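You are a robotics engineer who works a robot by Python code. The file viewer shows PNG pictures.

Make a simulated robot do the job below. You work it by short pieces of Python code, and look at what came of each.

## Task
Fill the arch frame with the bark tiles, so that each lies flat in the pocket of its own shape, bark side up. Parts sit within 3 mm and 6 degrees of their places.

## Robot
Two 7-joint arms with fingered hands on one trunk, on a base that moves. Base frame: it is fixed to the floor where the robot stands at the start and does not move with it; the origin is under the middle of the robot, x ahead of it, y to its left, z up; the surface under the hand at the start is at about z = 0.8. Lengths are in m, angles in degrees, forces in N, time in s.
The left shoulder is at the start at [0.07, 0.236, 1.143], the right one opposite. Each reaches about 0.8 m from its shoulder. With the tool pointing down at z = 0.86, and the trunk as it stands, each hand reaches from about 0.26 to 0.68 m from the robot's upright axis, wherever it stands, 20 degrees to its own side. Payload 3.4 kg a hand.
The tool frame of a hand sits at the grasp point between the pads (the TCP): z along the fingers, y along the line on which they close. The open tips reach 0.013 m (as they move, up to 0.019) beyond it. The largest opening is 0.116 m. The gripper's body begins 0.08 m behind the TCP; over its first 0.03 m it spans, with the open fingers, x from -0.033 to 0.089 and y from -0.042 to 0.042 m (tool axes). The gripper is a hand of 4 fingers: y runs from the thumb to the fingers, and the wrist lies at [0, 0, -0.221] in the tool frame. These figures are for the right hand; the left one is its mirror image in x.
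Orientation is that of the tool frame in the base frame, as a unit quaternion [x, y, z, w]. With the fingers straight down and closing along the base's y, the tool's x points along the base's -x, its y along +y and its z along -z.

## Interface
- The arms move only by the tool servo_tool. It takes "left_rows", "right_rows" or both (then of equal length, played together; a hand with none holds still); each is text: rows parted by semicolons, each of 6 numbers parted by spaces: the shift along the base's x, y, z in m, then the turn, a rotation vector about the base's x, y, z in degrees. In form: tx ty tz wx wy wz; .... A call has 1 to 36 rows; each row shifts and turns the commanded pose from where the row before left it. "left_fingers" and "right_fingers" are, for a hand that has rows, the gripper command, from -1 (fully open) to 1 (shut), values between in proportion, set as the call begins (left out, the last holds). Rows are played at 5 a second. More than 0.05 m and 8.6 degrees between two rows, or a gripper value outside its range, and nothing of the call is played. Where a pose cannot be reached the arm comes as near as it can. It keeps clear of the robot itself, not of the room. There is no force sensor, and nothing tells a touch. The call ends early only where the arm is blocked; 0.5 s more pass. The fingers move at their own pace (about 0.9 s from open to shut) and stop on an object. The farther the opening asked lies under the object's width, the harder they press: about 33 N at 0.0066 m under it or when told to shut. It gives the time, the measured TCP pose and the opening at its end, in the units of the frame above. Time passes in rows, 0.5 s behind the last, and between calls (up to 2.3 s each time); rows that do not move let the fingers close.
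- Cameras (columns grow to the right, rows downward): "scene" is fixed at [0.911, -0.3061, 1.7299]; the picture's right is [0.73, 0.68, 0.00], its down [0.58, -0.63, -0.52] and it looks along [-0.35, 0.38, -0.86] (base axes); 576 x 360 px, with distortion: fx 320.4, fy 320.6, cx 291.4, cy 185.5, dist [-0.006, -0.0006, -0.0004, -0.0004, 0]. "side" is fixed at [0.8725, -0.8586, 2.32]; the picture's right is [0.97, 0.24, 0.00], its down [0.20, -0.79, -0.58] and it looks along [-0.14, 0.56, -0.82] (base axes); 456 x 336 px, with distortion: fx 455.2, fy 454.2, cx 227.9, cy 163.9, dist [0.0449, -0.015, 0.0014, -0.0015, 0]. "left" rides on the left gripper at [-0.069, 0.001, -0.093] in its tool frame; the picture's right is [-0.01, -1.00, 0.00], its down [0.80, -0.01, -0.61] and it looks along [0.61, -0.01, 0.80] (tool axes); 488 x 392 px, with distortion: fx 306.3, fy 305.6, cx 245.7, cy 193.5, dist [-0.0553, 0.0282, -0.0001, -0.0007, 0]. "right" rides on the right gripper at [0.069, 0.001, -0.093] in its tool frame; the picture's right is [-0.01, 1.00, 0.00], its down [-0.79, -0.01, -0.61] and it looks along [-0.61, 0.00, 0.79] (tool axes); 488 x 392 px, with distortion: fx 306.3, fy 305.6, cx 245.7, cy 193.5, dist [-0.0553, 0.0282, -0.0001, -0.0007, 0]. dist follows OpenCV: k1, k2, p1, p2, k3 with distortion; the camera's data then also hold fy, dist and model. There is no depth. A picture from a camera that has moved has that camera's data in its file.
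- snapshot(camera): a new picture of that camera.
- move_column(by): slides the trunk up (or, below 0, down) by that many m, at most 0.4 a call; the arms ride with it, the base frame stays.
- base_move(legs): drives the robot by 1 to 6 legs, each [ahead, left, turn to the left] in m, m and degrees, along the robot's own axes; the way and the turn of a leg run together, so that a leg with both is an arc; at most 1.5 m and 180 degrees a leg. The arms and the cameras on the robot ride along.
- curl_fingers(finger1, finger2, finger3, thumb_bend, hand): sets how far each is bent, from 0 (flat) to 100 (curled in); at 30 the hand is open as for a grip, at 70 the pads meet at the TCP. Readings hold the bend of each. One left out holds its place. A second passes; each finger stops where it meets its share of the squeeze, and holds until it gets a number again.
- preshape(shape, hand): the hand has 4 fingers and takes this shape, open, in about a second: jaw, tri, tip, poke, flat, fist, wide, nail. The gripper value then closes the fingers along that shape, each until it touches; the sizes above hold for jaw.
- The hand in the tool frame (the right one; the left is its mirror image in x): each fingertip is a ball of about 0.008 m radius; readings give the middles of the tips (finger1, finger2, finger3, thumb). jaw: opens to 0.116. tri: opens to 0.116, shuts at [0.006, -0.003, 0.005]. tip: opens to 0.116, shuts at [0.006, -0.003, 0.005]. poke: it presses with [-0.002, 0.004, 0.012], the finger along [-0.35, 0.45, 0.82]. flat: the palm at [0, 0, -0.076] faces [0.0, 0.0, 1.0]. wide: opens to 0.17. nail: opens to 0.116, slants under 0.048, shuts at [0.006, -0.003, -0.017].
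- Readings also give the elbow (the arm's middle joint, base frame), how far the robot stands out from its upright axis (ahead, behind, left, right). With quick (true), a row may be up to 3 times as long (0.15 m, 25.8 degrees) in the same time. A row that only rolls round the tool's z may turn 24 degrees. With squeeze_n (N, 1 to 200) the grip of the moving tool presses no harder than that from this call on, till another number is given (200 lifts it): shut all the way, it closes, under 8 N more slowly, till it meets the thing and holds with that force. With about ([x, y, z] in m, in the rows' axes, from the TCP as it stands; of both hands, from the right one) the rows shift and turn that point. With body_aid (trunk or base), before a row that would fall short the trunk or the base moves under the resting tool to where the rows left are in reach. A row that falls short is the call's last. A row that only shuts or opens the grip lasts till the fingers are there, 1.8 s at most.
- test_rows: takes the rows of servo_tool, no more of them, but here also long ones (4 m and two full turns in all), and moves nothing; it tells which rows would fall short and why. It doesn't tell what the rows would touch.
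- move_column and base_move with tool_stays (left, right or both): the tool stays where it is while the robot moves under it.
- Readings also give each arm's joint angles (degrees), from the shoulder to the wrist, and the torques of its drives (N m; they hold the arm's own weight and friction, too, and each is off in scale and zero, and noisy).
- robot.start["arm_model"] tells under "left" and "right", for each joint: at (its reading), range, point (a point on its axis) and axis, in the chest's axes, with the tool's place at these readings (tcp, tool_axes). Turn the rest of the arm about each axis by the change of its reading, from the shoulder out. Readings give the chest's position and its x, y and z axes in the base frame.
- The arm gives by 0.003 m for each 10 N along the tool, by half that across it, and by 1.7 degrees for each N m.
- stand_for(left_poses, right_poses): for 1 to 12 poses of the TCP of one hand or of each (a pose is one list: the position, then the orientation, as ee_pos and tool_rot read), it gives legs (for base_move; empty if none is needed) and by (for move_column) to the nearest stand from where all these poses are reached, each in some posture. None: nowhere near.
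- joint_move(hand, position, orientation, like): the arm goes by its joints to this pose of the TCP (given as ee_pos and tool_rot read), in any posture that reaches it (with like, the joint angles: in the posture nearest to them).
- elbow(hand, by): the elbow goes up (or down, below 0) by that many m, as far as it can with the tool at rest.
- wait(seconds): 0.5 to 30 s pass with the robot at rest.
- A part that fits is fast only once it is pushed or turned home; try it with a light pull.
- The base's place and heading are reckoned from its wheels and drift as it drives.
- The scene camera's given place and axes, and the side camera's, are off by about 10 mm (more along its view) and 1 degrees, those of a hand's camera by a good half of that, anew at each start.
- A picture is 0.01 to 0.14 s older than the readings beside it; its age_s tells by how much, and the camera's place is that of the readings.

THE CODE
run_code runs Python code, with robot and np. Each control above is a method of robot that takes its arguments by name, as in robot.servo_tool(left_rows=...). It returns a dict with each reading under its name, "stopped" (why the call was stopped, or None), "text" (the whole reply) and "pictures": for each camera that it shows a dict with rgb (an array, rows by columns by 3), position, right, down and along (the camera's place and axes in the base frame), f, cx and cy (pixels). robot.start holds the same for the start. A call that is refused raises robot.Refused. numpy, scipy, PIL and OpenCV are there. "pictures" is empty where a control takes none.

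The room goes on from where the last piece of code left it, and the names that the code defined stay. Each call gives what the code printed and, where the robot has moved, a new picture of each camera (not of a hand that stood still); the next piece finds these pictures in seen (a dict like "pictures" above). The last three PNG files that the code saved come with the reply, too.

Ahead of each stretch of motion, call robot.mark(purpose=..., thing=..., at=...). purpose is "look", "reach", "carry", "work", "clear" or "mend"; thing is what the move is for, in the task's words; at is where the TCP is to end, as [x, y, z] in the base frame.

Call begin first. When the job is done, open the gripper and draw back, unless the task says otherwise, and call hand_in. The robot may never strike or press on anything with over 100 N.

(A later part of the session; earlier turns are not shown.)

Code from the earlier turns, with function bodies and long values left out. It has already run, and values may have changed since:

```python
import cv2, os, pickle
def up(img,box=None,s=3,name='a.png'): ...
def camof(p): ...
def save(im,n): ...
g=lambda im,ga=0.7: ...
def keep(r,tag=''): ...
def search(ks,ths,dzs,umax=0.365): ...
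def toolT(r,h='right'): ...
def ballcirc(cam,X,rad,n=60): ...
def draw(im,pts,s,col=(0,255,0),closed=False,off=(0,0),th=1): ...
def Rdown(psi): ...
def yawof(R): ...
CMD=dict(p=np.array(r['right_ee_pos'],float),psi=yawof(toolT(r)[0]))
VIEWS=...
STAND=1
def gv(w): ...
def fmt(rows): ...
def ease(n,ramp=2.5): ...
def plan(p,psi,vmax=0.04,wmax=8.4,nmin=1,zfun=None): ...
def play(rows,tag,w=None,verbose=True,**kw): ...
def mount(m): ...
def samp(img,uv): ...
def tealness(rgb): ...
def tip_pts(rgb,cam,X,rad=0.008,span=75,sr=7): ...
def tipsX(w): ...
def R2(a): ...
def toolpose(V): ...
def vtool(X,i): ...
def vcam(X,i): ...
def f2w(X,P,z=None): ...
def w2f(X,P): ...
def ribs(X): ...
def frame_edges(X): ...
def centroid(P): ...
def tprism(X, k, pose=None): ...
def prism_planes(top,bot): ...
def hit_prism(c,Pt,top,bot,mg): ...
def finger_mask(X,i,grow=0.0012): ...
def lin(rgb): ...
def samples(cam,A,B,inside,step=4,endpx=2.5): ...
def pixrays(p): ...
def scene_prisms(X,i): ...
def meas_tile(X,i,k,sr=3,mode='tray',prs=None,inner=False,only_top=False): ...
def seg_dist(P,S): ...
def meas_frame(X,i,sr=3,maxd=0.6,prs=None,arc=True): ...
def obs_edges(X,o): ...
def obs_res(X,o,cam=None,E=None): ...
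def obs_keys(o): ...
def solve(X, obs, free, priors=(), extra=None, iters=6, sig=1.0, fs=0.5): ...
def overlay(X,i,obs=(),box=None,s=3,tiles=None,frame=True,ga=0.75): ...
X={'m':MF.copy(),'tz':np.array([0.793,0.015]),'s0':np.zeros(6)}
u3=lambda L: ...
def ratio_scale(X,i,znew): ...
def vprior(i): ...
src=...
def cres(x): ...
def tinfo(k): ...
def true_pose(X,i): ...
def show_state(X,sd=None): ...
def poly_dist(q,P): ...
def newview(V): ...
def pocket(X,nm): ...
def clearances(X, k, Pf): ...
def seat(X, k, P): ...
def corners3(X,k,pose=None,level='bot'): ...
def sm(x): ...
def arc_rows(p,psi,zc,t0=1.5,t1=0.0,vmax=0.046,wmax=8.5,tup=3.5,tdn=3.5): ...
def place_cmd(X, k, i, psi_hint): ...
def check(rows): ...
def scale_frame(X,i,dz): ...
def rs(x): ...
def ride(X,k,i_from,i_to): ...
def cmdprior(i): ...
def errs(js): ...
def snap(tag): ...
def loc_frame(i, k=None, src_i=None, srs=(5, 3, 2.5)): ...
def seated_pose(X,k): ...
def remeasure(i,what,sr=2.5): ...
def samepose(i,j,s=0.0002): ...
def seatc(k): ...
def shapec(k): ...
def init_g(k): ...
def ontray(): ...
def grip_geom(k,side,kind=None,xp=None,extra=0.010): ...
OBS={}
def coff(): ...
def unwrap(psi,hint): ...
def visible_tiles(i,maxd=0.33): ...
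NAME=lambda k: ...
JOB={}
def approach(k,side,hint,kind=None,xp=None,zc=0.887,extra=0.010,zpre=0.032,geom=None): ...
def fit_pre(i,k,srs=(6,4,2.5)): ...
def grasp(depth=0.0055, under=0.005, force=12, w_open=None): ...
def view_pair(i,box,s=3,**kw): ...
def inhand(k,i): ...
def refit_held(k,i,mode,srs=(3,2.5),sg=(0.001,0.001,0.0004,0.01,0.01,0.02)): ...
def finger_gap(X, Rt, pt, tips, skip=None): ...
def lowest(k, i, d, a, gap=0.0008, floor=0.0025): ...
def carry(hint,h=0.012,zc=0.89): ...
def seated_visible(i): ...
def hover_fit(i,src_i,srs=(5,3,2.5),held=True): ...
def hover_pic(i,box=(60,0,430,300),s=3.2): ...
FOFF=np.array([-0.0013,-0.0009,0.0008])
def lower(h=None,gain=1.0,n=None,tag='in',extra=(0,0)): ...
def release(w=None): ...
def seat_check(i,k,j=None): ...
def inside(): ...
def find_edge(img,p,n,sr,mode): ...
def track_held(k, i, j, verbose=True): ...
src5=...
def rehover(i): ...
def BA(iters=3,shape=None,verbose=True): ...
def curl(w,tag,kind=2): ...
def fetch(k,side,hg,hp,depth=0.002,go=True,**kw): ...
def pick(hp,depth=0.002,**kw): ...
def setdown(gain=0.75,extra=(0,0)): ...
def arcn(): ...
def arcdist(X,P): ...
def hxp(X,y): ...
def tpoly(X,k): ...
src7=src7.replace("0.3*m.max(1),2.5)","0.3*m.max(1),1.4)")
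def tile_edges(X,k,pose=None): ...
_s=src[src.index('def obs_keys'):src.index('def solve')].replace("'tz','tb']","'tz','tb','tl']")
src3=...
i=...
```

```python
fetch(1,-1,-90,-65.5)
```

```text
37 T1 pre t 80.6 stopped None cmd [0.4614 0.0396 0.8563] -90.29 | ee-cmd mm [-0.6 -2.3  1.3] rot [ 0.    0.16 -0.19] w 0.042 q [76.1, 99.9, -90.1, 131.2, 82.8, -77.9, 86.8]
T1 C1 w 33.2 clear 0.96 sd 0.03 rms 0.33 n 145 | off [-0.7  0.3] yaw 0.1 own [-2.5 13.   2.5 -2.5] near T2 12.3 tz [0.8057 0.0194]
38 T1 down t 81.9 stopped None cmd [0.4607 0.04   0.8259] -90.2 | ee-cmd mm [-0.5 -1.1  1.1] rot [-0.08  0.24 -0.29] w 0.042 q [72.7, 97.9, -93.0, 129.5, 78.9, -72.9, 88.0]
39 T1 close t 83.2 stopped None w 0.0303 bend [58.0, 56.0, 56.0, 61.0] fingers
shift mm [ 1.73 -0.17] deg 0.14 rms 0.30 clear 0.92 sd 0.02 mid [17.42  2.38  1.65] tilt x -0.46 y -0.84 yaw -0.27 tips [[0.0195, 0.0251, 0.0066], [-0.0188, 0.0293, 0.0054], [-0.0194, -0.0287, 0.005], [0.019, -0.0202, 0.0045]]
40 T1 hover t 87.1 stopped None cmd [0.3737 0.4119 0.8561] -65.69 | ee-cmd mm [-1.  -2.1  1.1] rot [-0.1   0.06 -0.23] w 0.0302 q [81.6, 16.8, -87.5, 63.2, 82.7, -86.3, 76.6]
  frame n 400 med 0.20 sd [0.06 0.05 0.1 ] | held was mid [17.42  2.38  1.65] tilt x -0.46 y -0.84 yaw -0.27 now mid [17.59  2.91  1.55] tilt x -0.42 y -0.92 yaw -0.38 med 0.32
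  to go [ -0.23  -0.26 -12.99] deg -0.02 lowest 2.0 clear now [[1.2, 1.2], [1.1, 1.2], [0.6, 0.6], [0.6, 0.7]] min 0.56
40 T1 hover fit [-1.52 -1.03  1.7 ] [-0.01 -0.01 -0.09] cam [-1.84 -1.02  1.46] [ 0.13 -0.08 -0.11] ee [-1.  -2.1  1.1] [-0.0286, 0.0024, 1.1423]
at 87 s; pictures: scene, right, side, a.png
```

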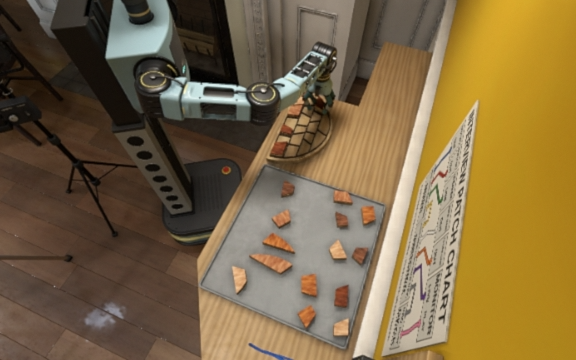

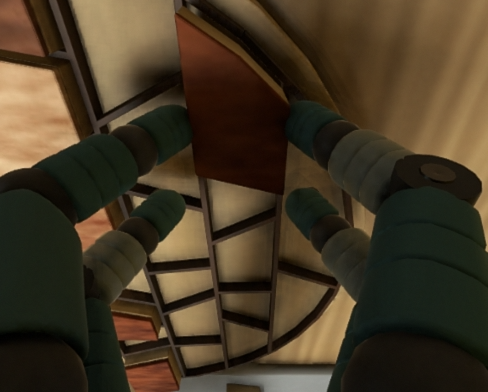

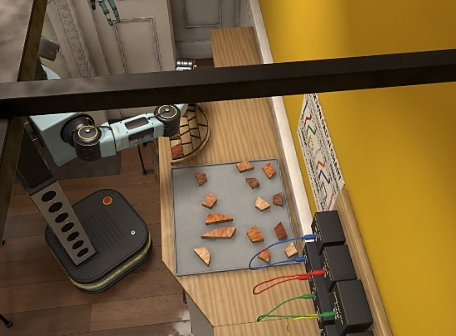

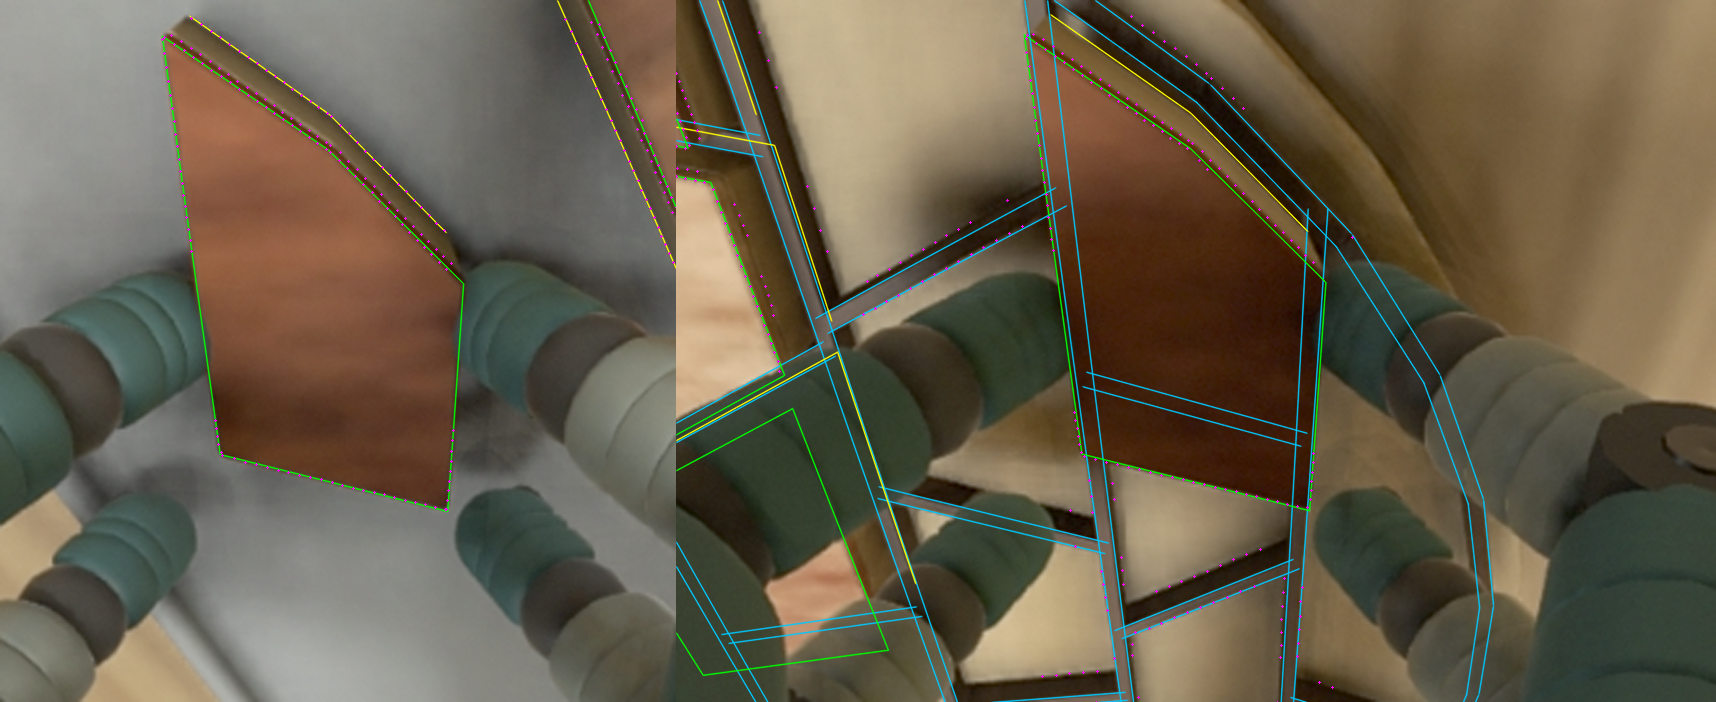

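```python
def curl(w,tag,kind=2):
    bend=lambda w_:float(70-w_/0.116*40)
    if 'close' in tag: wf,wt=w,w+0.0034
    else:
        k,j=JOB['k'],JOB['last']; Rt,pt=vtool(X,j); L=(corners3(X,k,VIEWS[j]['tiles'][k],'top')-pt)@Rt; yc=(L[:,1].max()+L[:,1].min())/2 if len(L)==4 else 0; wf,wt=w+2*yc,w-2*yc
    kw=dict(finger1=bend(wf),thumb_bend=bend(wt)) if kind==2 else dict(finger2=bend(wf),finger3=bend(wt))
    r=keep(robot.curl_fingers(hand='right',**kw),tag); pic=robot.snapshot(camera='right')['pictures']['right']
    V=dict(tag=tag,stand=STAND,cam=camof(pic),r=r,cmd=(CMD['p'].copy(),CMD['psi'])); VIEWS.append(V)
    print(len(VIEWS)-1,tag,'t',r['t'],'stopped',r['stopped'],'w',r['right_grip_width'],'bend',r['right_bend']); return V
setdown(gain=0.6)
```

```text
41 T1 in t 88.2 stopped None cmd [0.3736 0.4117 0.8451] -65.7 | ee-cmd mm [-0.9  0.2  2.3] rot [-0.1   0.06 -0.22] w 0.0301 q [80.5, 16.6, -87.7, 62.7, 82.1, -85.3, 76.2]
  frame n 399 med 0.18 sd [0.05 0.05 0.08] | held was mid [17.42  2.38  1.65] tilt x -0.46 y -0.84 yaw -0.27 now mid [16.21  2.89  1.6 ] tilt x -0.47 y -0.95 yaw 0.19 med 0.23
  to go [-0.61  0.99 -2.73] deg 0.49 lowest 2.0 clear now [[1.5, 1.0], [-0.0, -0.3], [0.9, 0.5], [1.6, 1.4]] min -0.30
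41 T1 in fit [-1.36 -0.8   2.47] [ 0.    0.06 -0.01] cam [-1.86 -0.45  3.12] [-0.01  0.09  0.  ] ee [-0.9  0.2  2.3] [-0.029, 0.0027, 1.1424]
  underside over floor [2.7 3.2 2.7 2.4]
42 T1 open t 89.4 stopped None w 0.0455 bend [52.0, 56.0, 56.0, 57.0]
  seated? corner heights [1.8 0.7 0.4 1.2] sd z 0.23 shift [-0.5  0.4] med 0.12 n [39 22 21  7 19  0  0  0  0  0  0  0  0 18 18] clear [[0.6, 0.6], [1.6, 1.6], [1.3, 1.2], [0.6, 0.5]]
  moved on release [-1.37  1.53 -1.72]
  as flat: med 0.29 clear [[0.3, 0.6], [0.9, 1.1], [1.2, 1.3], [1.0, 1.2]]
at 89 s; pictures: scene, right, side, a.png
```

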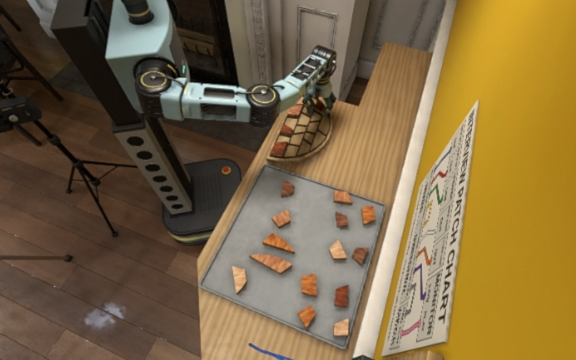

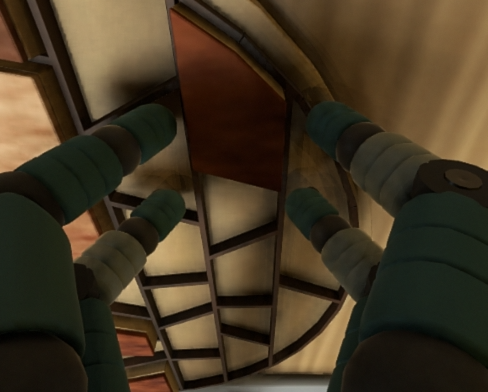

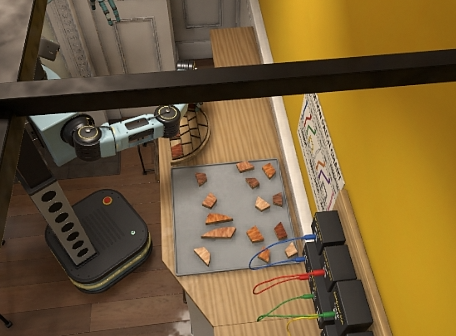

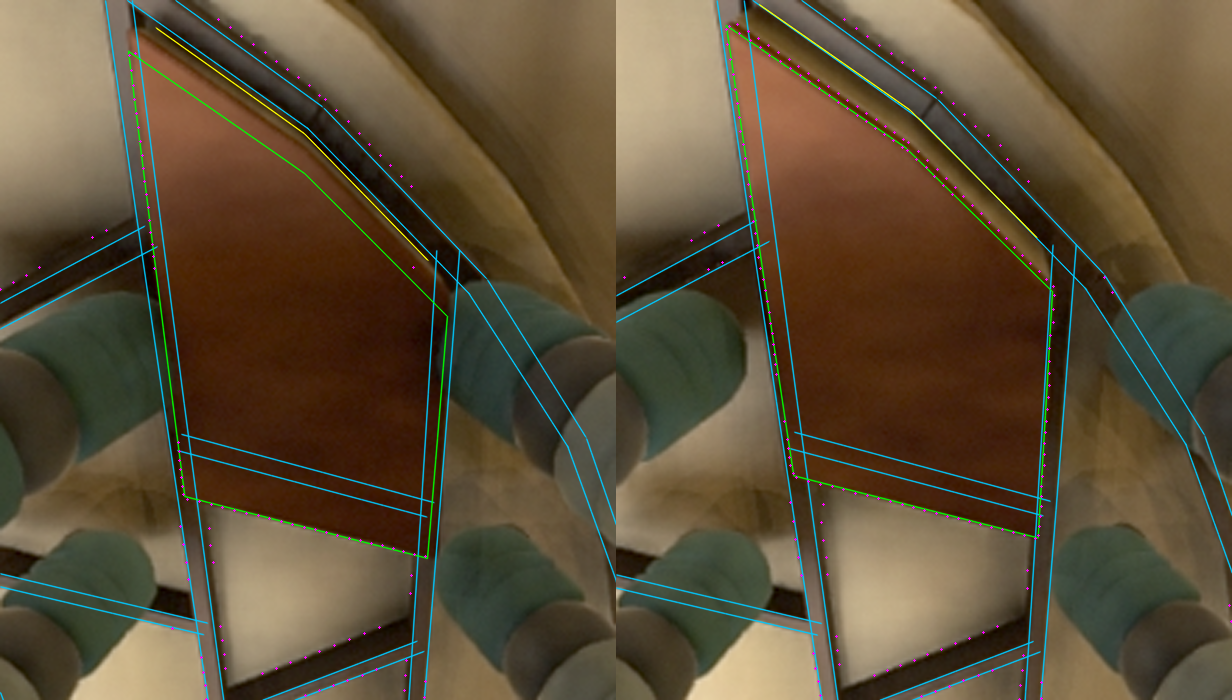

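```python
BA(3)
k=1
for i in (40,41):
    nm=VIEWS[i]['tiles'][k]; X[nm]=ride(X,k,39,i); oh,sd=refit_held(k,i,'first',srs=(6,4,2.5),sg=(0.0005,0.0005,0.0003,0.05,0.05,0.02))
    B=corners3(X,k,nm); print(i,inhand(k,i),'med %.2f'%np.median(np.abs(obs_res(X,oh))),'heights',((B[:,2]-X['fp'][3])*1e3).round(1),(clearances(X,k,w2f(X,B))*1e3).round(1).tolist()); VIEWS[i]['held']=oh
def edge_stats(o):
    r=obs_res(X,o); return {int(e):(int((o['e']==e).sum()),round(float(np.median(r[o['e']==e])),2)) for e in np.unique(o['e']) if (o['e']==e).sum()>=6}
print(edge_stats(OBS[(40,'f')]))
for i in (37,38): print(i,edge_stats(OBS[(i,1)]))
print(edge_stats(VIEWS[39]['held']),edge_stats(VIEWS[40]['held']))
errs([37,38,39,40,41,42])
save(np.hstack([up(g(VIEWS[j]['cam']['rgb'],0.5),(160,0,310,215),4,'t.png') for j in (40,41,42)]),'a.png'); os.remove('t.png')
```

```text
m [-4.21  4.34 -0.03] [ 0.46 -0.19 -0.31] tz [0.8059 0.0194] tb [0.] fp [0.3132 0.2883 0.4293 0.8239] fr [0.003  0.0071] fg [1.70e-01 1.00e-04 4.60e-02 8.81e-02 1.26e-01]
  sd {'m': [0.11, 0.1, 0.31, 0.44, 0.6, 0.6], 'tz': [0.35, 0.05], 'fp': [0.18, 0.18, 0.65, 0.34], 'fr': [0.02, 0.04]}
  cl [0.00084019] co {'co1': [-1.18, -0.9, 0.98, -0.82, 0.61, 0.38]}
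40 mid [17.54  3.04  1.32] tilt x 0.46 y -2.27 yaw -0.10 med 0.20 heights [14.  13.6 12.2 12.5] [[1.1, 0.8], [1.3, 1.1], [1.0, 0.8], [0.7, 0.4]]
41 mid [18.26  3.07  1.4 ] tilt x -8.57 y -2.87 yaw -1.34 med 0.10 heights [-1.5  6.3  6.2  0.9] [[0.1, 1.0], [-0.9, -0.4], [0.6, 1.1], [2.4, 3.4]]
{5: (25, 0.09), 9: (27, -0.11), 10: (26, 0.1), 12: (19, -0.07), 15: (21, 0.03), 41: (11, 0.09), 42: (14, -0.04), 50: (6, 0.19), 53: (7, 0.11), 54: (7, 0.07), 58: (6, -1.32), 65: (9, 0.01), 66: (9, -0.1), 69: (7, 0.07), 70: (7, 0.04), 73: (6, -0.24), 74: (6, 0.03), 139: (8, 0.1)}
37 {0: (32, -0.03), 1: (18, -0.02), 2: (19, -0.03), 3: (15, -0.65), 4: (13, -0.45), 8: (13, 0.23), 9: (9, 0.06), 13: (14, 0.3), 14: (12, 0.13)}
38 {0: (40, 0.01), 1: (22, -0.0), 2: (21, -0.04), 3: (18, -0.28), 4: (19, -0.01), 8: (16, 0.34), 9: (16, 0.03), 13: (17, 0.29), 14: (18, -0.14)}
{0: (23, -0.04), 1: (22, -0.01), 2: (9, -0.09), 3: (16, -0.28), 4: (19, -0.09), 8: (15, -0.01), 9: (16, -0.16), 13: (16, 0.52), 14: (18, 0.07)} {0: (24, 0.1), 1: (22, 0.08), 2: (6, 0.03), 4: (18, -0.5), 13: (16, 0.37), 14: (18, 0.18)}
37 T1 pre fit [-0.58 -1.1   1.65] [-0.04  0.13 -0.15] cam [-1.78 -1.3   2.08] [ 0.02  0.21 -0.22] ee [-0.6 -2.3  1.3] [-0.0291, 0.0009, 1.1428]
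38 T1 down fit [-1.   -0.88  1.41] [ 0.01  0.09 -0.12] cam [-1.02 -1.05  2.47] [ 0.06  0.14 -0.28] ee [-0.5 -1.1  1.1] [-0.029, 0.0008, 1.1428]
39 T1 close fit [-1.06 -0.87  1.4 ] [ 0.02  0.08 -0.11] cam [-1.22 -0.95  2.7 ] [ 0.12  0.09 -0.26] ee [-0.7 -1.   1.3] [-0.0293, 0.0009, 1.1428]
40 T1 hover fit [-1.57 -0.96  1.52] [-0.04 -0.04 -0.09] cam [-1.84 -1.02  1.46] [ 0.13 -0.08 -0.11] ee [-1.  -2.1  1.1] [-0.0286, 0.0024, 1.1423]
41 T1 in fit [-1.36 -0.76  2.27] [-0.05  0.04 -0.03] cam [-1.86 -0.45  3.12] [-0.01  0.09  0.  ] ee [-0.9  0.2  2.3] [-0.029, 0.0027, 1.1424]
42 T1 open fit [-0.79 -1.71  1.  ] [-0.04 -0.03 -0.06] cam [-0.55 -0.73  0.65] [ 0.05 -0.09 -0.16] ee [-0.2 -1.7  1.8] [-0.0286, 0.0023, 1.1423]
at 89 s; pictures: a.png
```

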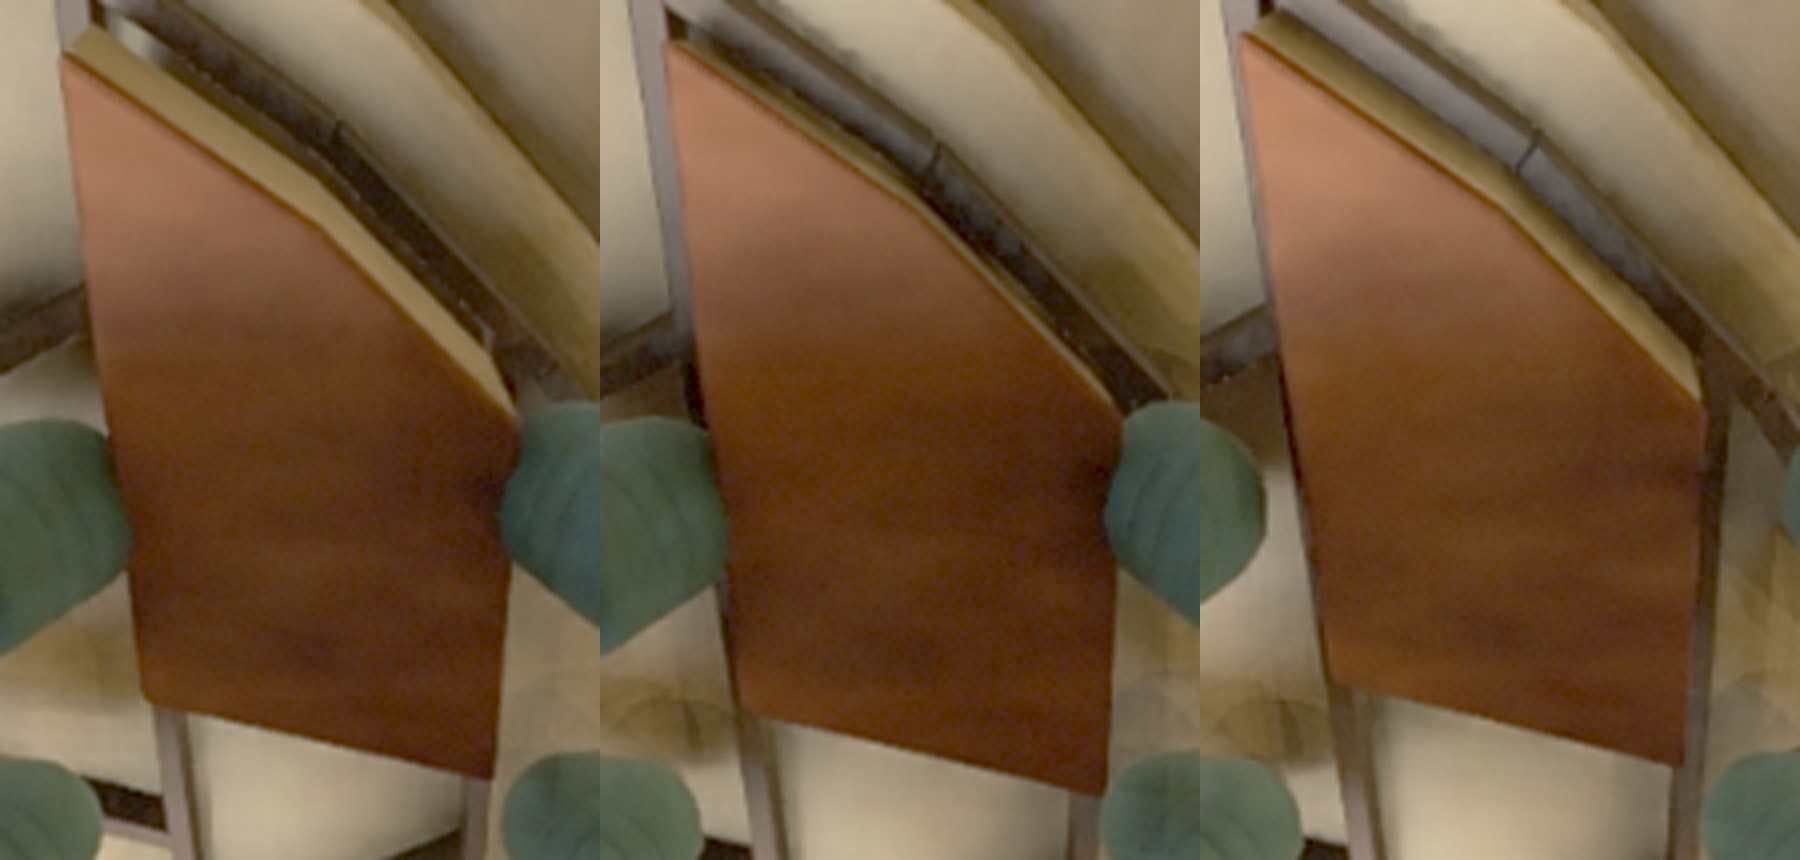

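```python
src5=src5.replace("""    V['held']=oh; JOB['last']=i
""","""    tight=X[nm].copy(); X[nm]=ride(X,k,JOB['close'],i); ol,_=refit_held(k,i,'first',srs=(6,4,2.5),sg=(0.0005,0.0005,0.0003,0.05,0.05,0.02))
    tilt=np.degrees(np.linalg.norm(X[nm][3:5]-tight[3:5])); sc=lambda o_:np.maximum(0,1-np.abs(obs_res(X,o_))/0.7).sum()
    sl=sc(ol); loose=X[nm].copy(); X[nm]=tight; st_=sc(oh); JOB['tilted']=tilt>2.5 and sl>1.12*st_
    print('  free tilt %.1f deg, score %.0f against %.0f'%(tilt,sl,st_))
    if JOB['tilted']: X[nm]=loose; oh=ol
    V['held']=oh; JOB['last']=i
""")
exec(src5)
def inside():
    k,i=JOB['k'],JOB['last']; zc=corners3(X,k,VIEWS[i]['tiles'][k])[:,2]-X['fp'][3]
    print('  underside over floor',(zc*1e3).round(1)); return zc.max()<0.0052 and not JOB['tilted']
fetch(15,-1,-34,-65.5)
```

```text
43 T15 pre t 94.9 stopped None cmd [ 0.6368 -0.2383  0.8562] -33.71 | ee-cmd mm [-0.1  0.3  0.4] rot [ 0.    0.   -0.22] w 0.043 q [81.3, 117.5, -98.0, 84.4, 95.8, -74.6, -36.1]
T15 C5 w 33.5 clear 0.78 sd 0.03 rms 0.27 n 119 | off [-2.2 -0.1] yaw 0.0 own [-2.5 -2.5 13.5 -2.5] near T12 39.3 tz [0.8058 0.0194]
44 T15 down t 96.1 stopped None cmd [ 0.6345 -0.2384  0.827 ] -33.68 | ee-cmd mm [ 0.8 -0.5  0.7] rot [ 0.    0.   -0.25] w 0.043 q [81.1, 116.2, -103.1, 83.6, 96.6, -69.4, -36.2]
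45 T15 close t 97.5 stopped None w 0.0315 bend [60.0, 55.0, 55.0, 59.0]
shift mm [-0.66 -1.19] deg -0.01 rms 0.13 clear 0.78 sd 0.02 mid [18.87 -1.14  2.27] tilt x 0.11 y 0.33 yaw 0.04 tips [[0.0195, 0.0214, 0.0051], [-0.0192, 0.0303, 0.0048], [-0.0188, -0.03, 0.0052], [0.0193, -0.0247, 0.0057]]
46 T15 hover t 102.1 stopped None cmd [0.4617 0.2275 0.8567] -65.33 | ee-cmd mm [-0.3 -1.2  1.9] rot [ 0.06  0.1  -0.17] w 0.0311 q [77.1, 58.9, -85.4, 102.7, 82.1, -85.0, 73.6]
  free tilt 0.1 deg, score 97 against 95
  frame n 219 med 0.12 sd [0.05 0.08 0.1 ] | held was mid [18.87 -1.14  2.27] tilt x 0.11 y 0.33 yaw 0.04 now mid [18.75 -0.53  2.44] tilt x 0.14 y 0.33 yaw 0.01 med 0.08
  to go [ -1.25  -0.73 -11.6 ] deg 0.18 lowest 2.0 clear now [[2.4, 2.2], [0.2, -0.2], [-0.7, -0.8], [-0.0, -0.2]] min -0.80
46 T15 hover fit [-0.68 -0.36  0.56] [ 0.06 -0.07 -0.21] cam [-0.49 -1.03  1.22] [ 0.13  0.05 -0.2 ] ee [-0.3 -1.2  1.9] [-0.0282, 0.0024, 1.1453]
at 102 s; pictures: scene, right, side, a.png
```

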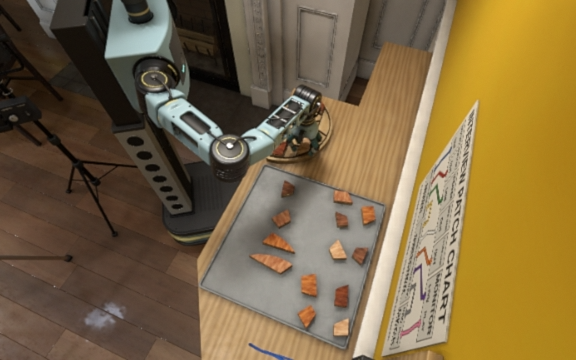

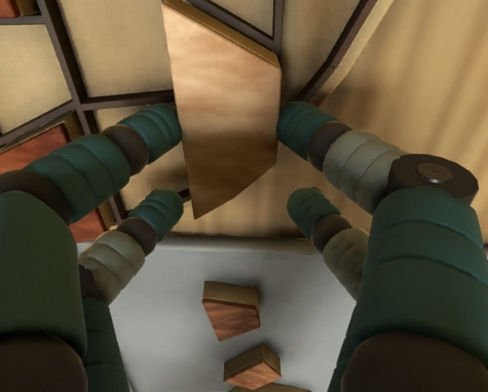

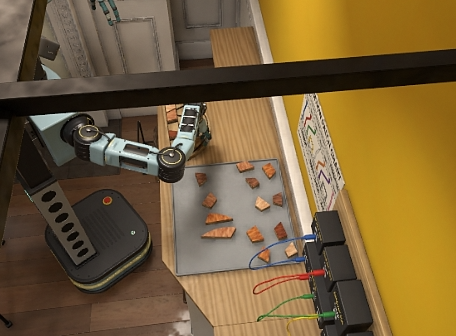

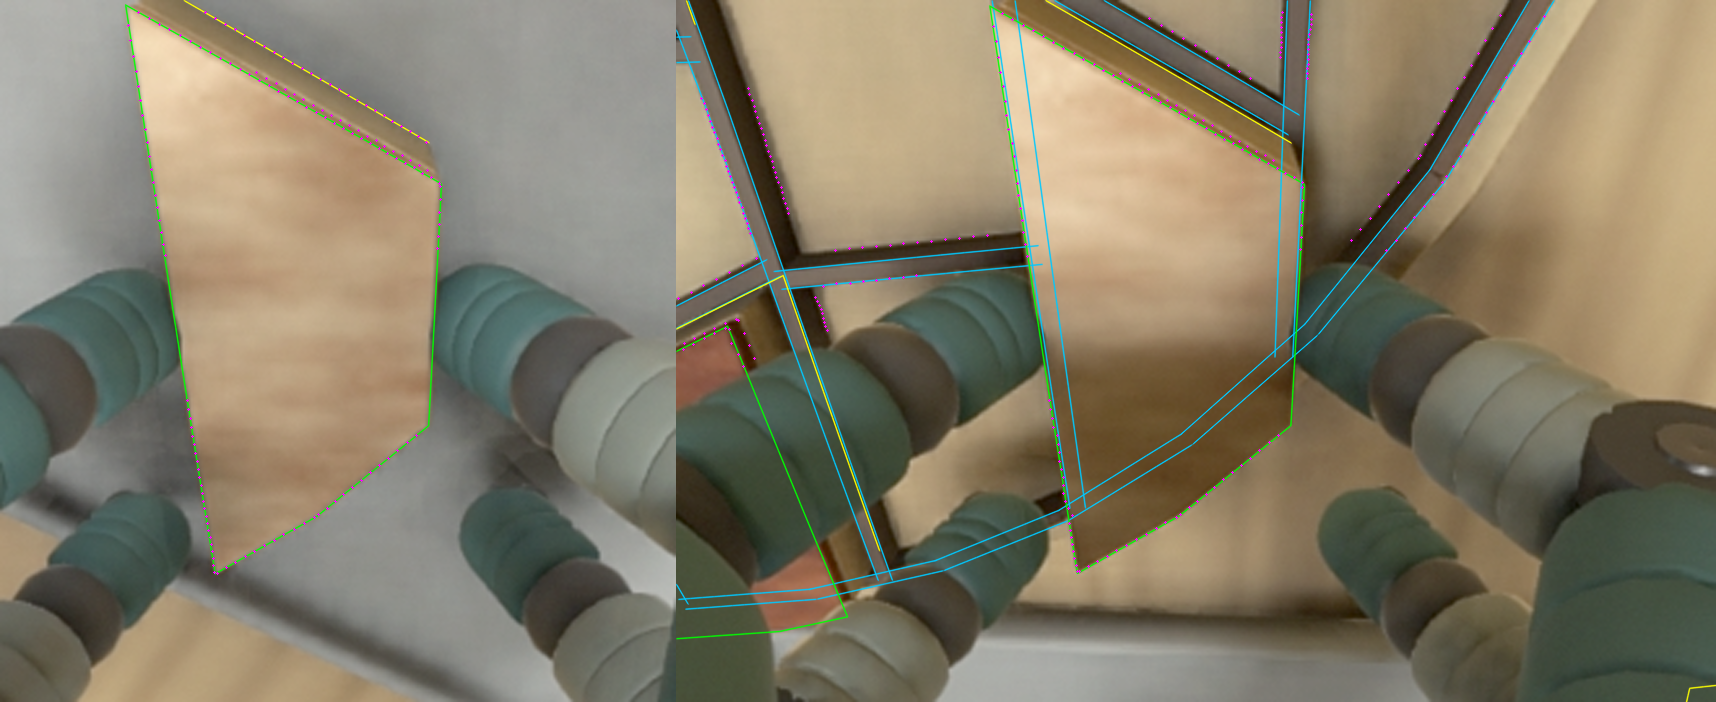

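```python
def cur_err():
    i=JOB['last']; return (vtool(X,i)[1]-VIEWS[i]['cmd'][0])[:2]
def minclear():
    k,i=JOB['k'],JOB['last']; return clearances(X,k,w2f(X,corners3(X,k,VIEWS[i]['tiles'][k]))).min()
def step(h=None,tag='in',pull=0.35):
    return lower(h=h,gain=1.0,extra=-pull*(FOFF[:2]-cur_err()),tag=tag)
FOFF=np.array([-0.0011,-0.00095,0.001])
def setdown():
    ims=[]
    if np.linalg.norm(JOB['d'][:2])>0.0007:
        i=step(0.0088,'hover2'); ims.append(hover_pic(i,(150,0,330,250),2.6))
        if np.linalg.norm(JOB['d'][:2])>0.0013 or JOB['tilted']: save(np.hstack(ims),'a.png'); return
    i=step(); ims.append(hover_pic(i,(150,0,330,250),2.6))
    if inside(): i=release(); ims.append(hover_pic(i,(150,0,330,250),2.6))
    save(np.hstack(ims),'a.png')
setdown()
```

```text
47 T15 hover2 t 102.9 stopped None cmd [0.4606 0.227  0.8539] -65.15 | ee-cmd mm [0.  0.3 1.2] rot [ 0.06  0.1  -0.35] w 0.0311 q [78.9, 58.9, -88.0, 102.6, 82.8, -83.8, 73.8]
  free tilt 0.1 deg, score 98 against 98
  frame n 219 med 0.15 sd [0.05 0.08 0.09] | held was mid [18.87 -1.14  2.27] tilt x 0.11 y 0.33 yaw 0.04 now mid [18.76 -0.52  2.43] tilt x 0.15 y 0.32 yaw 0.02 med 0.08
  to go [-0.78 -0.61 -9.39] deg 0.16 lowest 2.0 clear now [[1.9, 1.7], [0.5, 0.2], [-0.2, -0.3], [0.2, -0.0]] min -0.30
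47 T15 hover2 fit [-0.07  0.04  1.16] [ 0.06 -0.14 -0.36] cam [0.4  0.17 1.52] [ 0.07 -0.03 -0.42] ee [0.  0.3 1.2] [-0.0282, 0.0023, 1.1452]
48 T15 in t 103.8 stopped None cmd [0.4601 0.2267 0.8465] -65.0 | ee-cmd mm [ 0.1 -1.3  1.9] rot [-0.19  0.12 -0.1 ] w 0.0311 q [78.1, 58.8, -88.2, 102.6, 82.1, -83.0, 73.4]
  free tilt 0.2 deg, score 90 against 89
  frame n 225 med 0.09 sd [0.04 0.07 0.09] | held was mid [18.87 -1.14  2.27] tilt x 0.11 y 0.33 yaw 0.04 now mid [18.77 -0.5   2.33] tilt x 0.15 y 0.33 yaw 0.06 med 0.12
  to go [ 0.14  0.22 -1.63] deg -0.27 lowest 2.0 clear now [[0.3, 0.7], [0.7, 0.9], [1.0, 1.2], [1.1, 1.2]] min 0.27
48 T15 in fit [-0.53 -0.52  0.69] [-0.   -0.03 -0.06] cam [-0.5   0.06  0.41] [0.03 0.07 0.01] ee [ 0.1 -1.3  1.9] [-0.0282, 0.0024, 1.1451]
  underside over floor [1.6 1.4 1.7 1.8]
49 T15 open t 104.7 stopped None w 0.0463 bend [55.0, 55.0, 55.0, 54.0]
  seated? corner heights [-0.9 -0.2  0.1 -0.2] sd z 0.15 shift [-0.5 -0.2] med 0.12 n [53 11 12 23 32  0  0  0  0  0  0  0  0  0 15] clear [[0.4, 0.5], [0.9, 1.0], [1.1, 1.1], [1.0, 1.0]]
  moved on release [-0.05  0.1  -1.91]
  as flat: med 0.15 clear [[0.3, 0.2], [1.3, 1.3], [1.3, 1.3], [1.0, 0.8]]
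at 105 s; pictures: scene, right, side, a.png
```

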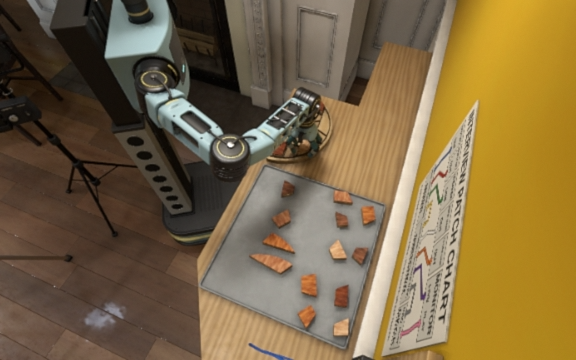

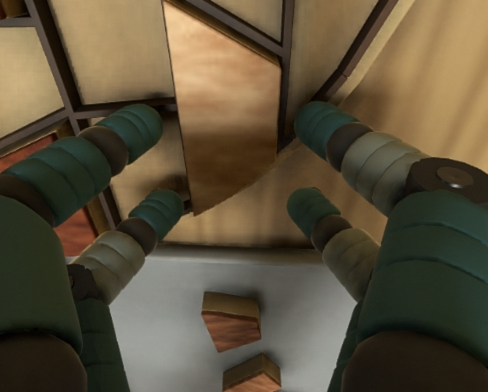

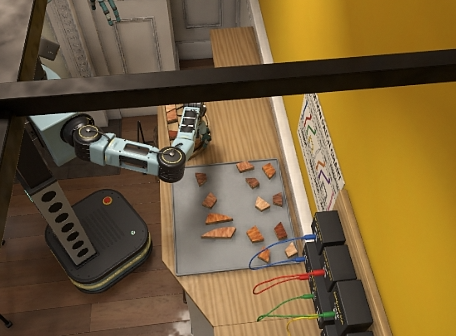

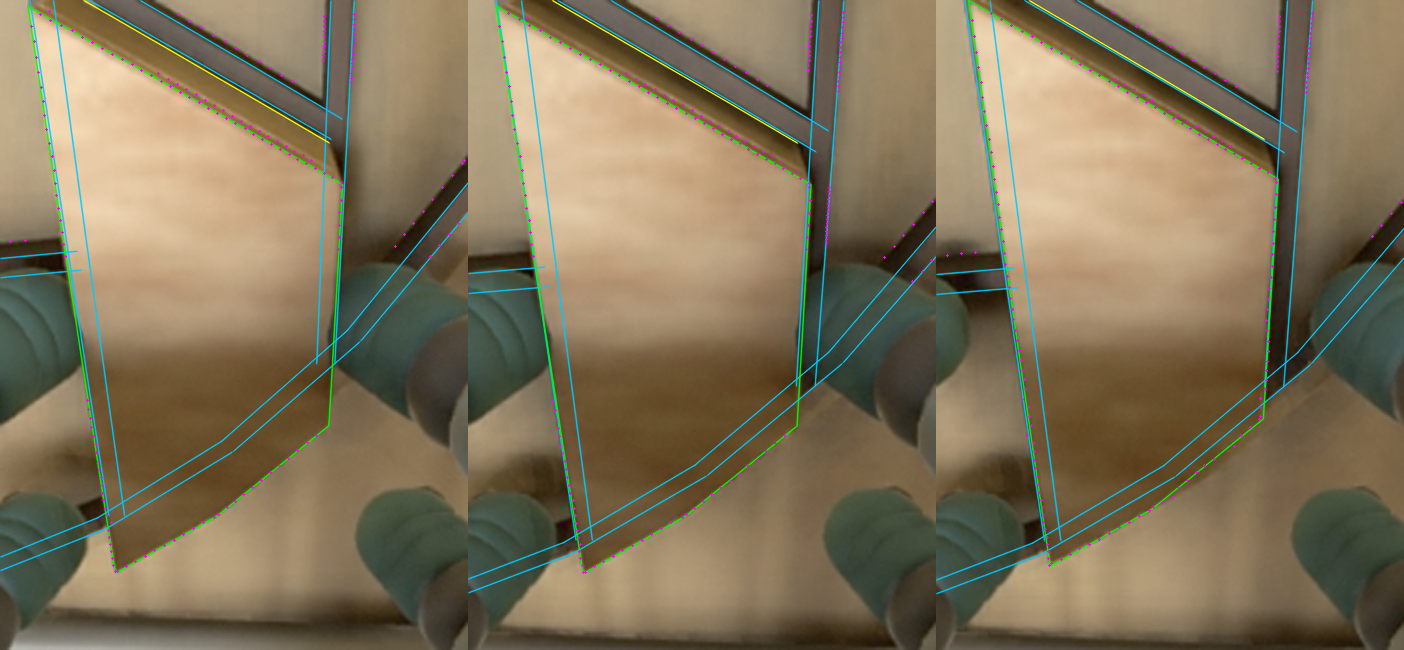

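```python
fetch(9,1,-43,114.5,depth=0.001)
```

```text
50 T9 pre t 108.2 stopped None cmd [0.7376 0.1003 0.8563] -43.32 | ee-cmd mm [ 1.  -1.7  0.6] rot [-0.21  0.08 -0.37] w 0.0427 q [79.2, 53.6, -82.8, 34.6, 87.7, -83.9, -11.4]
T9 C4 w 33.5 clear 0.82 sd 0.04 rms 0.18 n 137 | off [-2.1  0.6] yaw 0.3 own [-2.5 11.2 11.2 -2.5] near T13 20.2 tz [0.8059 0.0193]
51 T9 down t 109.4 stopped None cmd [0.7355 0.1009 0.8276] -43.01 | ee-cmd mm [-0.3 -1.2  1.9] rot [-0.17  0.19 -0.07] w 0.0427 q [75.7, 51.6, -82.0, 32.0, 88.2, -80.9, -12.8]
52 T9 close t 110.8 stopped None w 0.0319 bend [60.0, 55.0, 55.0, 58.0]
shift mm [-0.29 -0.29] deg 0.01 rms 0.16 clear 0.81 sd 0.03 mid [17.65 -0.58  2.85] tilt x -0.27 y -0.03 yaw 0.25 tips [[0.0187, 0.0228, 0.005], [-0.0192, 0.0303, 0.0048], [-0.0188, -0.03, 0.0052], [0.0192, -0.0245, 0.0037]]
53 T9 hover t 117.2 stopped None cmd [0.4228 0.308  0.8571] 114.75 | ee-cmd mm [ 0.5 -0.   1.6] rot [ 0.03  0.25 -0.26] w 0.0319 q [81.2, 41.6, -89.2, 89.9, 83.5, -84.7, -101.8]
  free tilt 1.8 deg, score 84 against 68
  frame n 491 med 0.17 sd [0.04 0.04 0.05] | held was mid [17.65 -0.58  2.85] tilt x -0.27 y -0.03 yaw 0.25 now mid [17.56  0.92  2.58] tilt x -0.40 y -0.09 yaw -0.18 med 0.19
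  to go [  0.97  -1.03 -11.43] deg -0.25 lowest 2.0 clear now [[0.3, 0.4], [1.8, 1.9], [1.0, 1.3], [-0.5, -0.5]] min -0.55
53 T9 hover fit [-0.41  0.61  0.22] [ 0.05  0.21 -0.17] cam [ 0.35  0.61 -1.05] [ 0.08  0.26 -0.23] ee [ 0.5 -0.   1.6] [-0.0292, 0.0023, 1.1446]
at 117 s; pictures: scene, right, side, a.png
```

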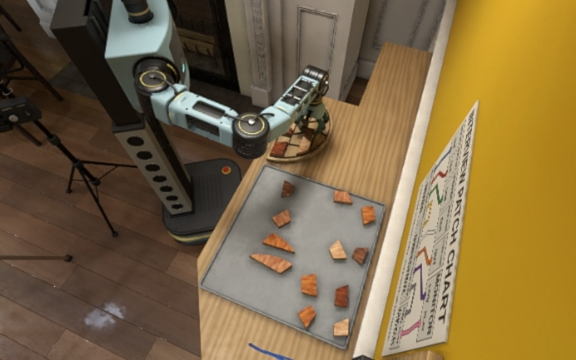

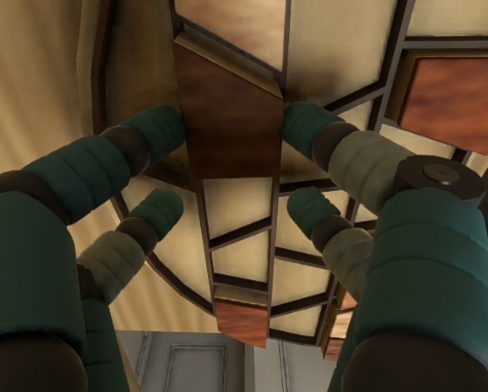

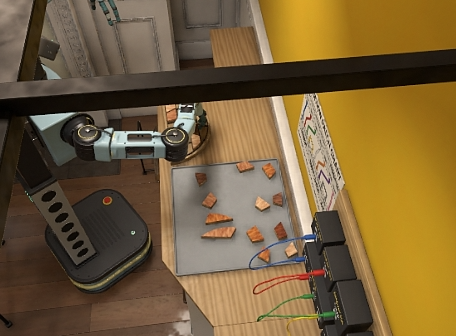

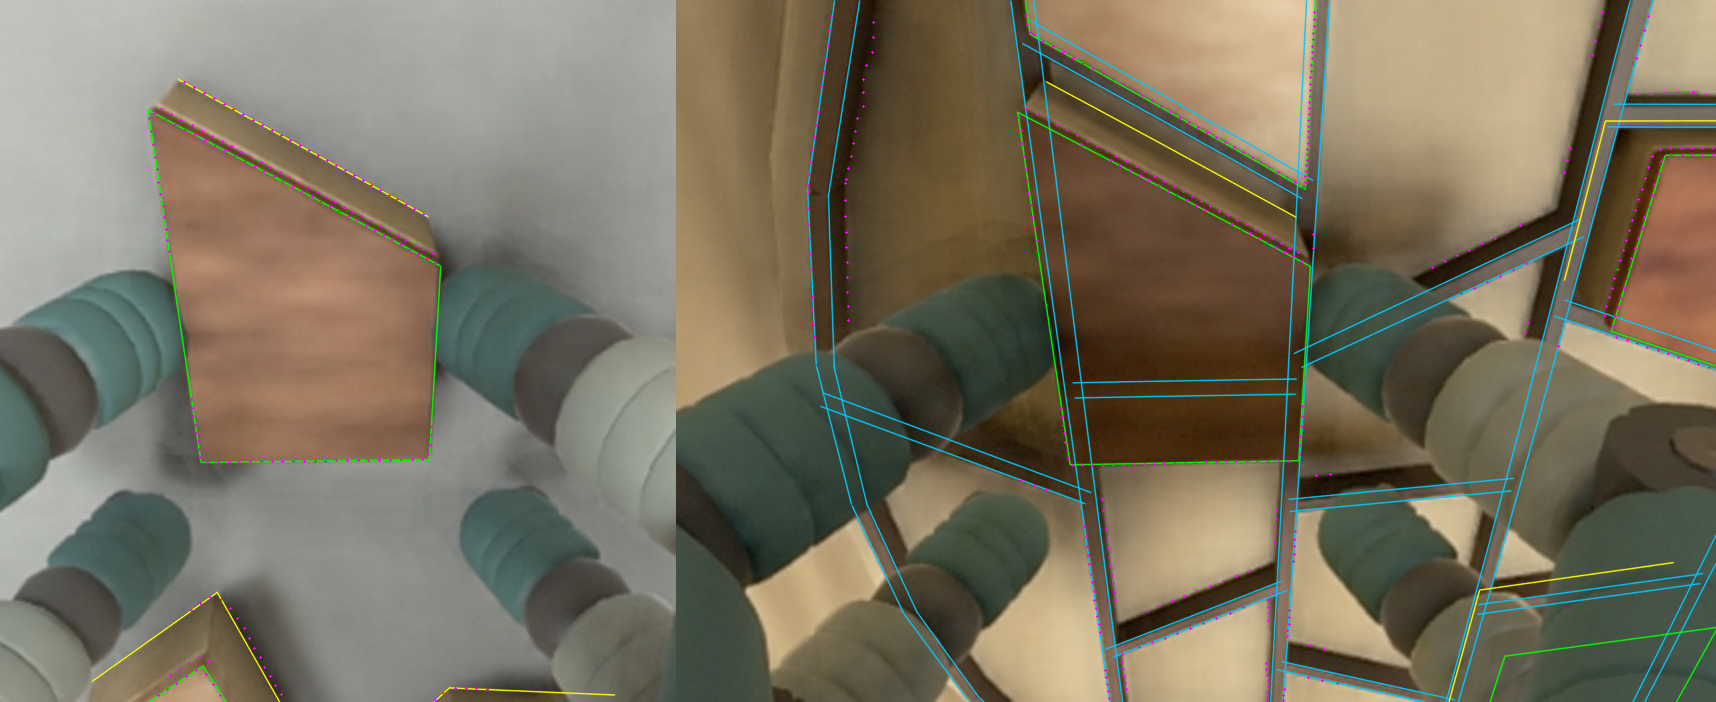

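```python
def tile_edges(X,k,pose=None):
    top,bot=tprism(X,k,pose); N,_=prism_planes(top,bot); upv=N[-2]; N=N[:-2]; Np=np.roll(N,1,0); o=(N+Np)/(1+(N*Np).sum(1))[:,None]
    lip=top-X['tl'][0]*upv-X['tl'][1]*o; top=top-X['tb'][0]*o
    return np.concatenate([np.stack([L,np.roll(L,-1,0)],1) for L in (top,bot,lip)]+[np.stack([lip,bot-X['tl'][1]*o],1)])
def meas_sides(X,i,k,sr=2.5,bottom=True):
    # upright silhouette edges and the lower near edge of the held tile
    cam=vcam(X,i); nm=VIEWS[i]['tiles'][k]; top,bot=tprism(X,k,nm); n=len(top); N,_=prism_planes(top,bot); E=tile_edges(X,k,nm); fm=finger_mask(X,i,0.0002)
    f=np.array([N[j]@(cam['c']-top[j])/np.linalg.norm(cam['c']-top[j]) for j in range(n)]); todo=[]
    for j in range(n):
        if (f[j]>0)!=(f[j-1]>0):
            m=j if f[j]>0 else j-1
            if f[m]>0.08: todo.append((3*n+j,(top[(j+1)%n] if m==j else top[j-1])-top[j],1.0))
        if bottom and f[j]>0.08: todo.append((n+j,-N[j]+N[-2],4))
    e_=[];q_=[]
    for e,ins,st in todo:
        s=samples(cam,E[e,0],E[e,1],ins/np.linalg.norm(ins),step=st,endpx=1.5)
        if s is None or not len(s[0]): continue
        P,p,nr=s; ok=np.ones(len(p),bool)
        for o in (-1,0,sr): qq=np.clip(np.round(p+o*nr).astype(int),0,[487,391]); ok&=~fm[qq[:,1],qq[:,0]]
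        if e<3*n or True: ok&=(P[:,2]>X['fp'][3]+X['fr'][1]-0.001)|(P[:,2]<0.82)
        if not ok.any(): continue
        q,gd,b=find_edge(lin(cam['rgb']),p[ok],nr[ok],sr,'any'); gd&=b>2.5; e_+=[e]*int(gd.sum()); q_.append(q[gd])
    if len(e_)<3: return None
    q=np.vstack(q_); return dict(i=i,obj=('t',k,nm),e=np.array(e_),p=q,d=pixrays(q),w=1.0)
def join(a,b):
    if b is None: return a
    return dict(a,e=np.r_[a['e'],b['e']],p=np.vstack([a['p'],b['p']]),d=np.vstack([a['d'],b['d']]))
def refit_held(k,i,mode,srs=(3,2.5),sg=(0.001,0.001,0.0004,0.01,0.01,0.02)):
    nm=VIEWS[i]['tiles'][k]; mu=X[nm].copy()
    for q,sr in enumerate(tuple(srs)+(2.0,)):
        o=meas_tile(X,i,k,sr=sr,mode=mode,only_top=(mode!='tray'))
        if q>0: o=join(o,meas_sides(X,i,k,min(sr,2.5),bottom=(mode!='tray')))
        sd=solve(X,[o],{nm:None},[(nm,mu,np.array(sg))],sig=0.7)
    return o,sd[nm]
o,sd=refit_held(9,52,'tray'); print(inhand(9,52),edge_stats(o),sd)
for sg in ((0.001,0.001,0.00015,0.003,0.003,0.01),(0.001,0.001,0.0003,0.015,0.015,0.015),(0.001,0.001,0.0003,0.05,0.05,0.02)):
    X['p9_53']=ride(X,9,52,53); oh,sd=refit_held(9,53,'first',srs=(5,3,2.5),sg=sg); d,a,cl,cl0=place_cmd(X,9,53,114.5)
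    print(inhand(9,53),edge_stats(oh),(d*1e3).round(2),round(a,2),sd.round(4))
save(np.hstack([overlay(X,j,[q],box=(160,15,300,195),s=5,ga=0.55,frame=False,tiles=[9]) for j,q in ((52,o),(53,oh))]),'a.png')
```

```text
mid [17.65 -0.57  2.83] tilt x -0.25 y -0.08 yaw 0.27 {1: (31, 0.19), 2: (21, 0.03), 3: (21, 0.02), 5: (27, 0.07), 9: (30, -0.21), 13: (14, -0.0), 14: (12, 0.05)} [4.30583811e-05 4.54658776e-05 1.32118342e-04 2.98768699e-03
 5.70752339e-03 2.20019565e-03]
mid [17.66  0.88  2.43] tilt x -0.32 y -0.19 yaw -0.13 {0: (6, 0.36), 1: (23, 0.21), 2: (20, -0.05), 3: (22, 0.34), 5: (20, -0.12), 9: (30, -0.16), 13: (15, 0.1), 14: (12, -0.89)} [  0.83  -0.95 -11.58] -0.21 [0.     0.     0.0001 0.0029 0.0025 0.0018]
mid [17.73  0.99  2.08] tilt x -0.01 y -1.10 yaw 0.05 {0: (6, 0.16), 1: (23, 0.13), 2: (20, -0.07), 3: (22, 0.09), 5: (20, -0.16), 9: (30, -0.19), 13: (16, 0.13), 14: (12, -0.41)} [  0.53  -0.89 -11.93] -0.02 [0.     0.     0.0001 0.0085 0.004  0.0023]
mid [17.72  1.04  2.02] tilt x 0.23 y -1.50 yaw 0.16 {0: (6, 0.12), 1: (23, 0.13), 2: (21, -0.01), 3: (22, 0.1), 5: (21, -0.19), 9: (30, -0.19), 13: (16, 0.15), 14: (12, -0.24)} [  0.4   -0.88 -11.99] 0.09 [0.     0.0001 0.0001 0.0099 0.0042 0.0025]
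at 117 s; pictures: a.png
```

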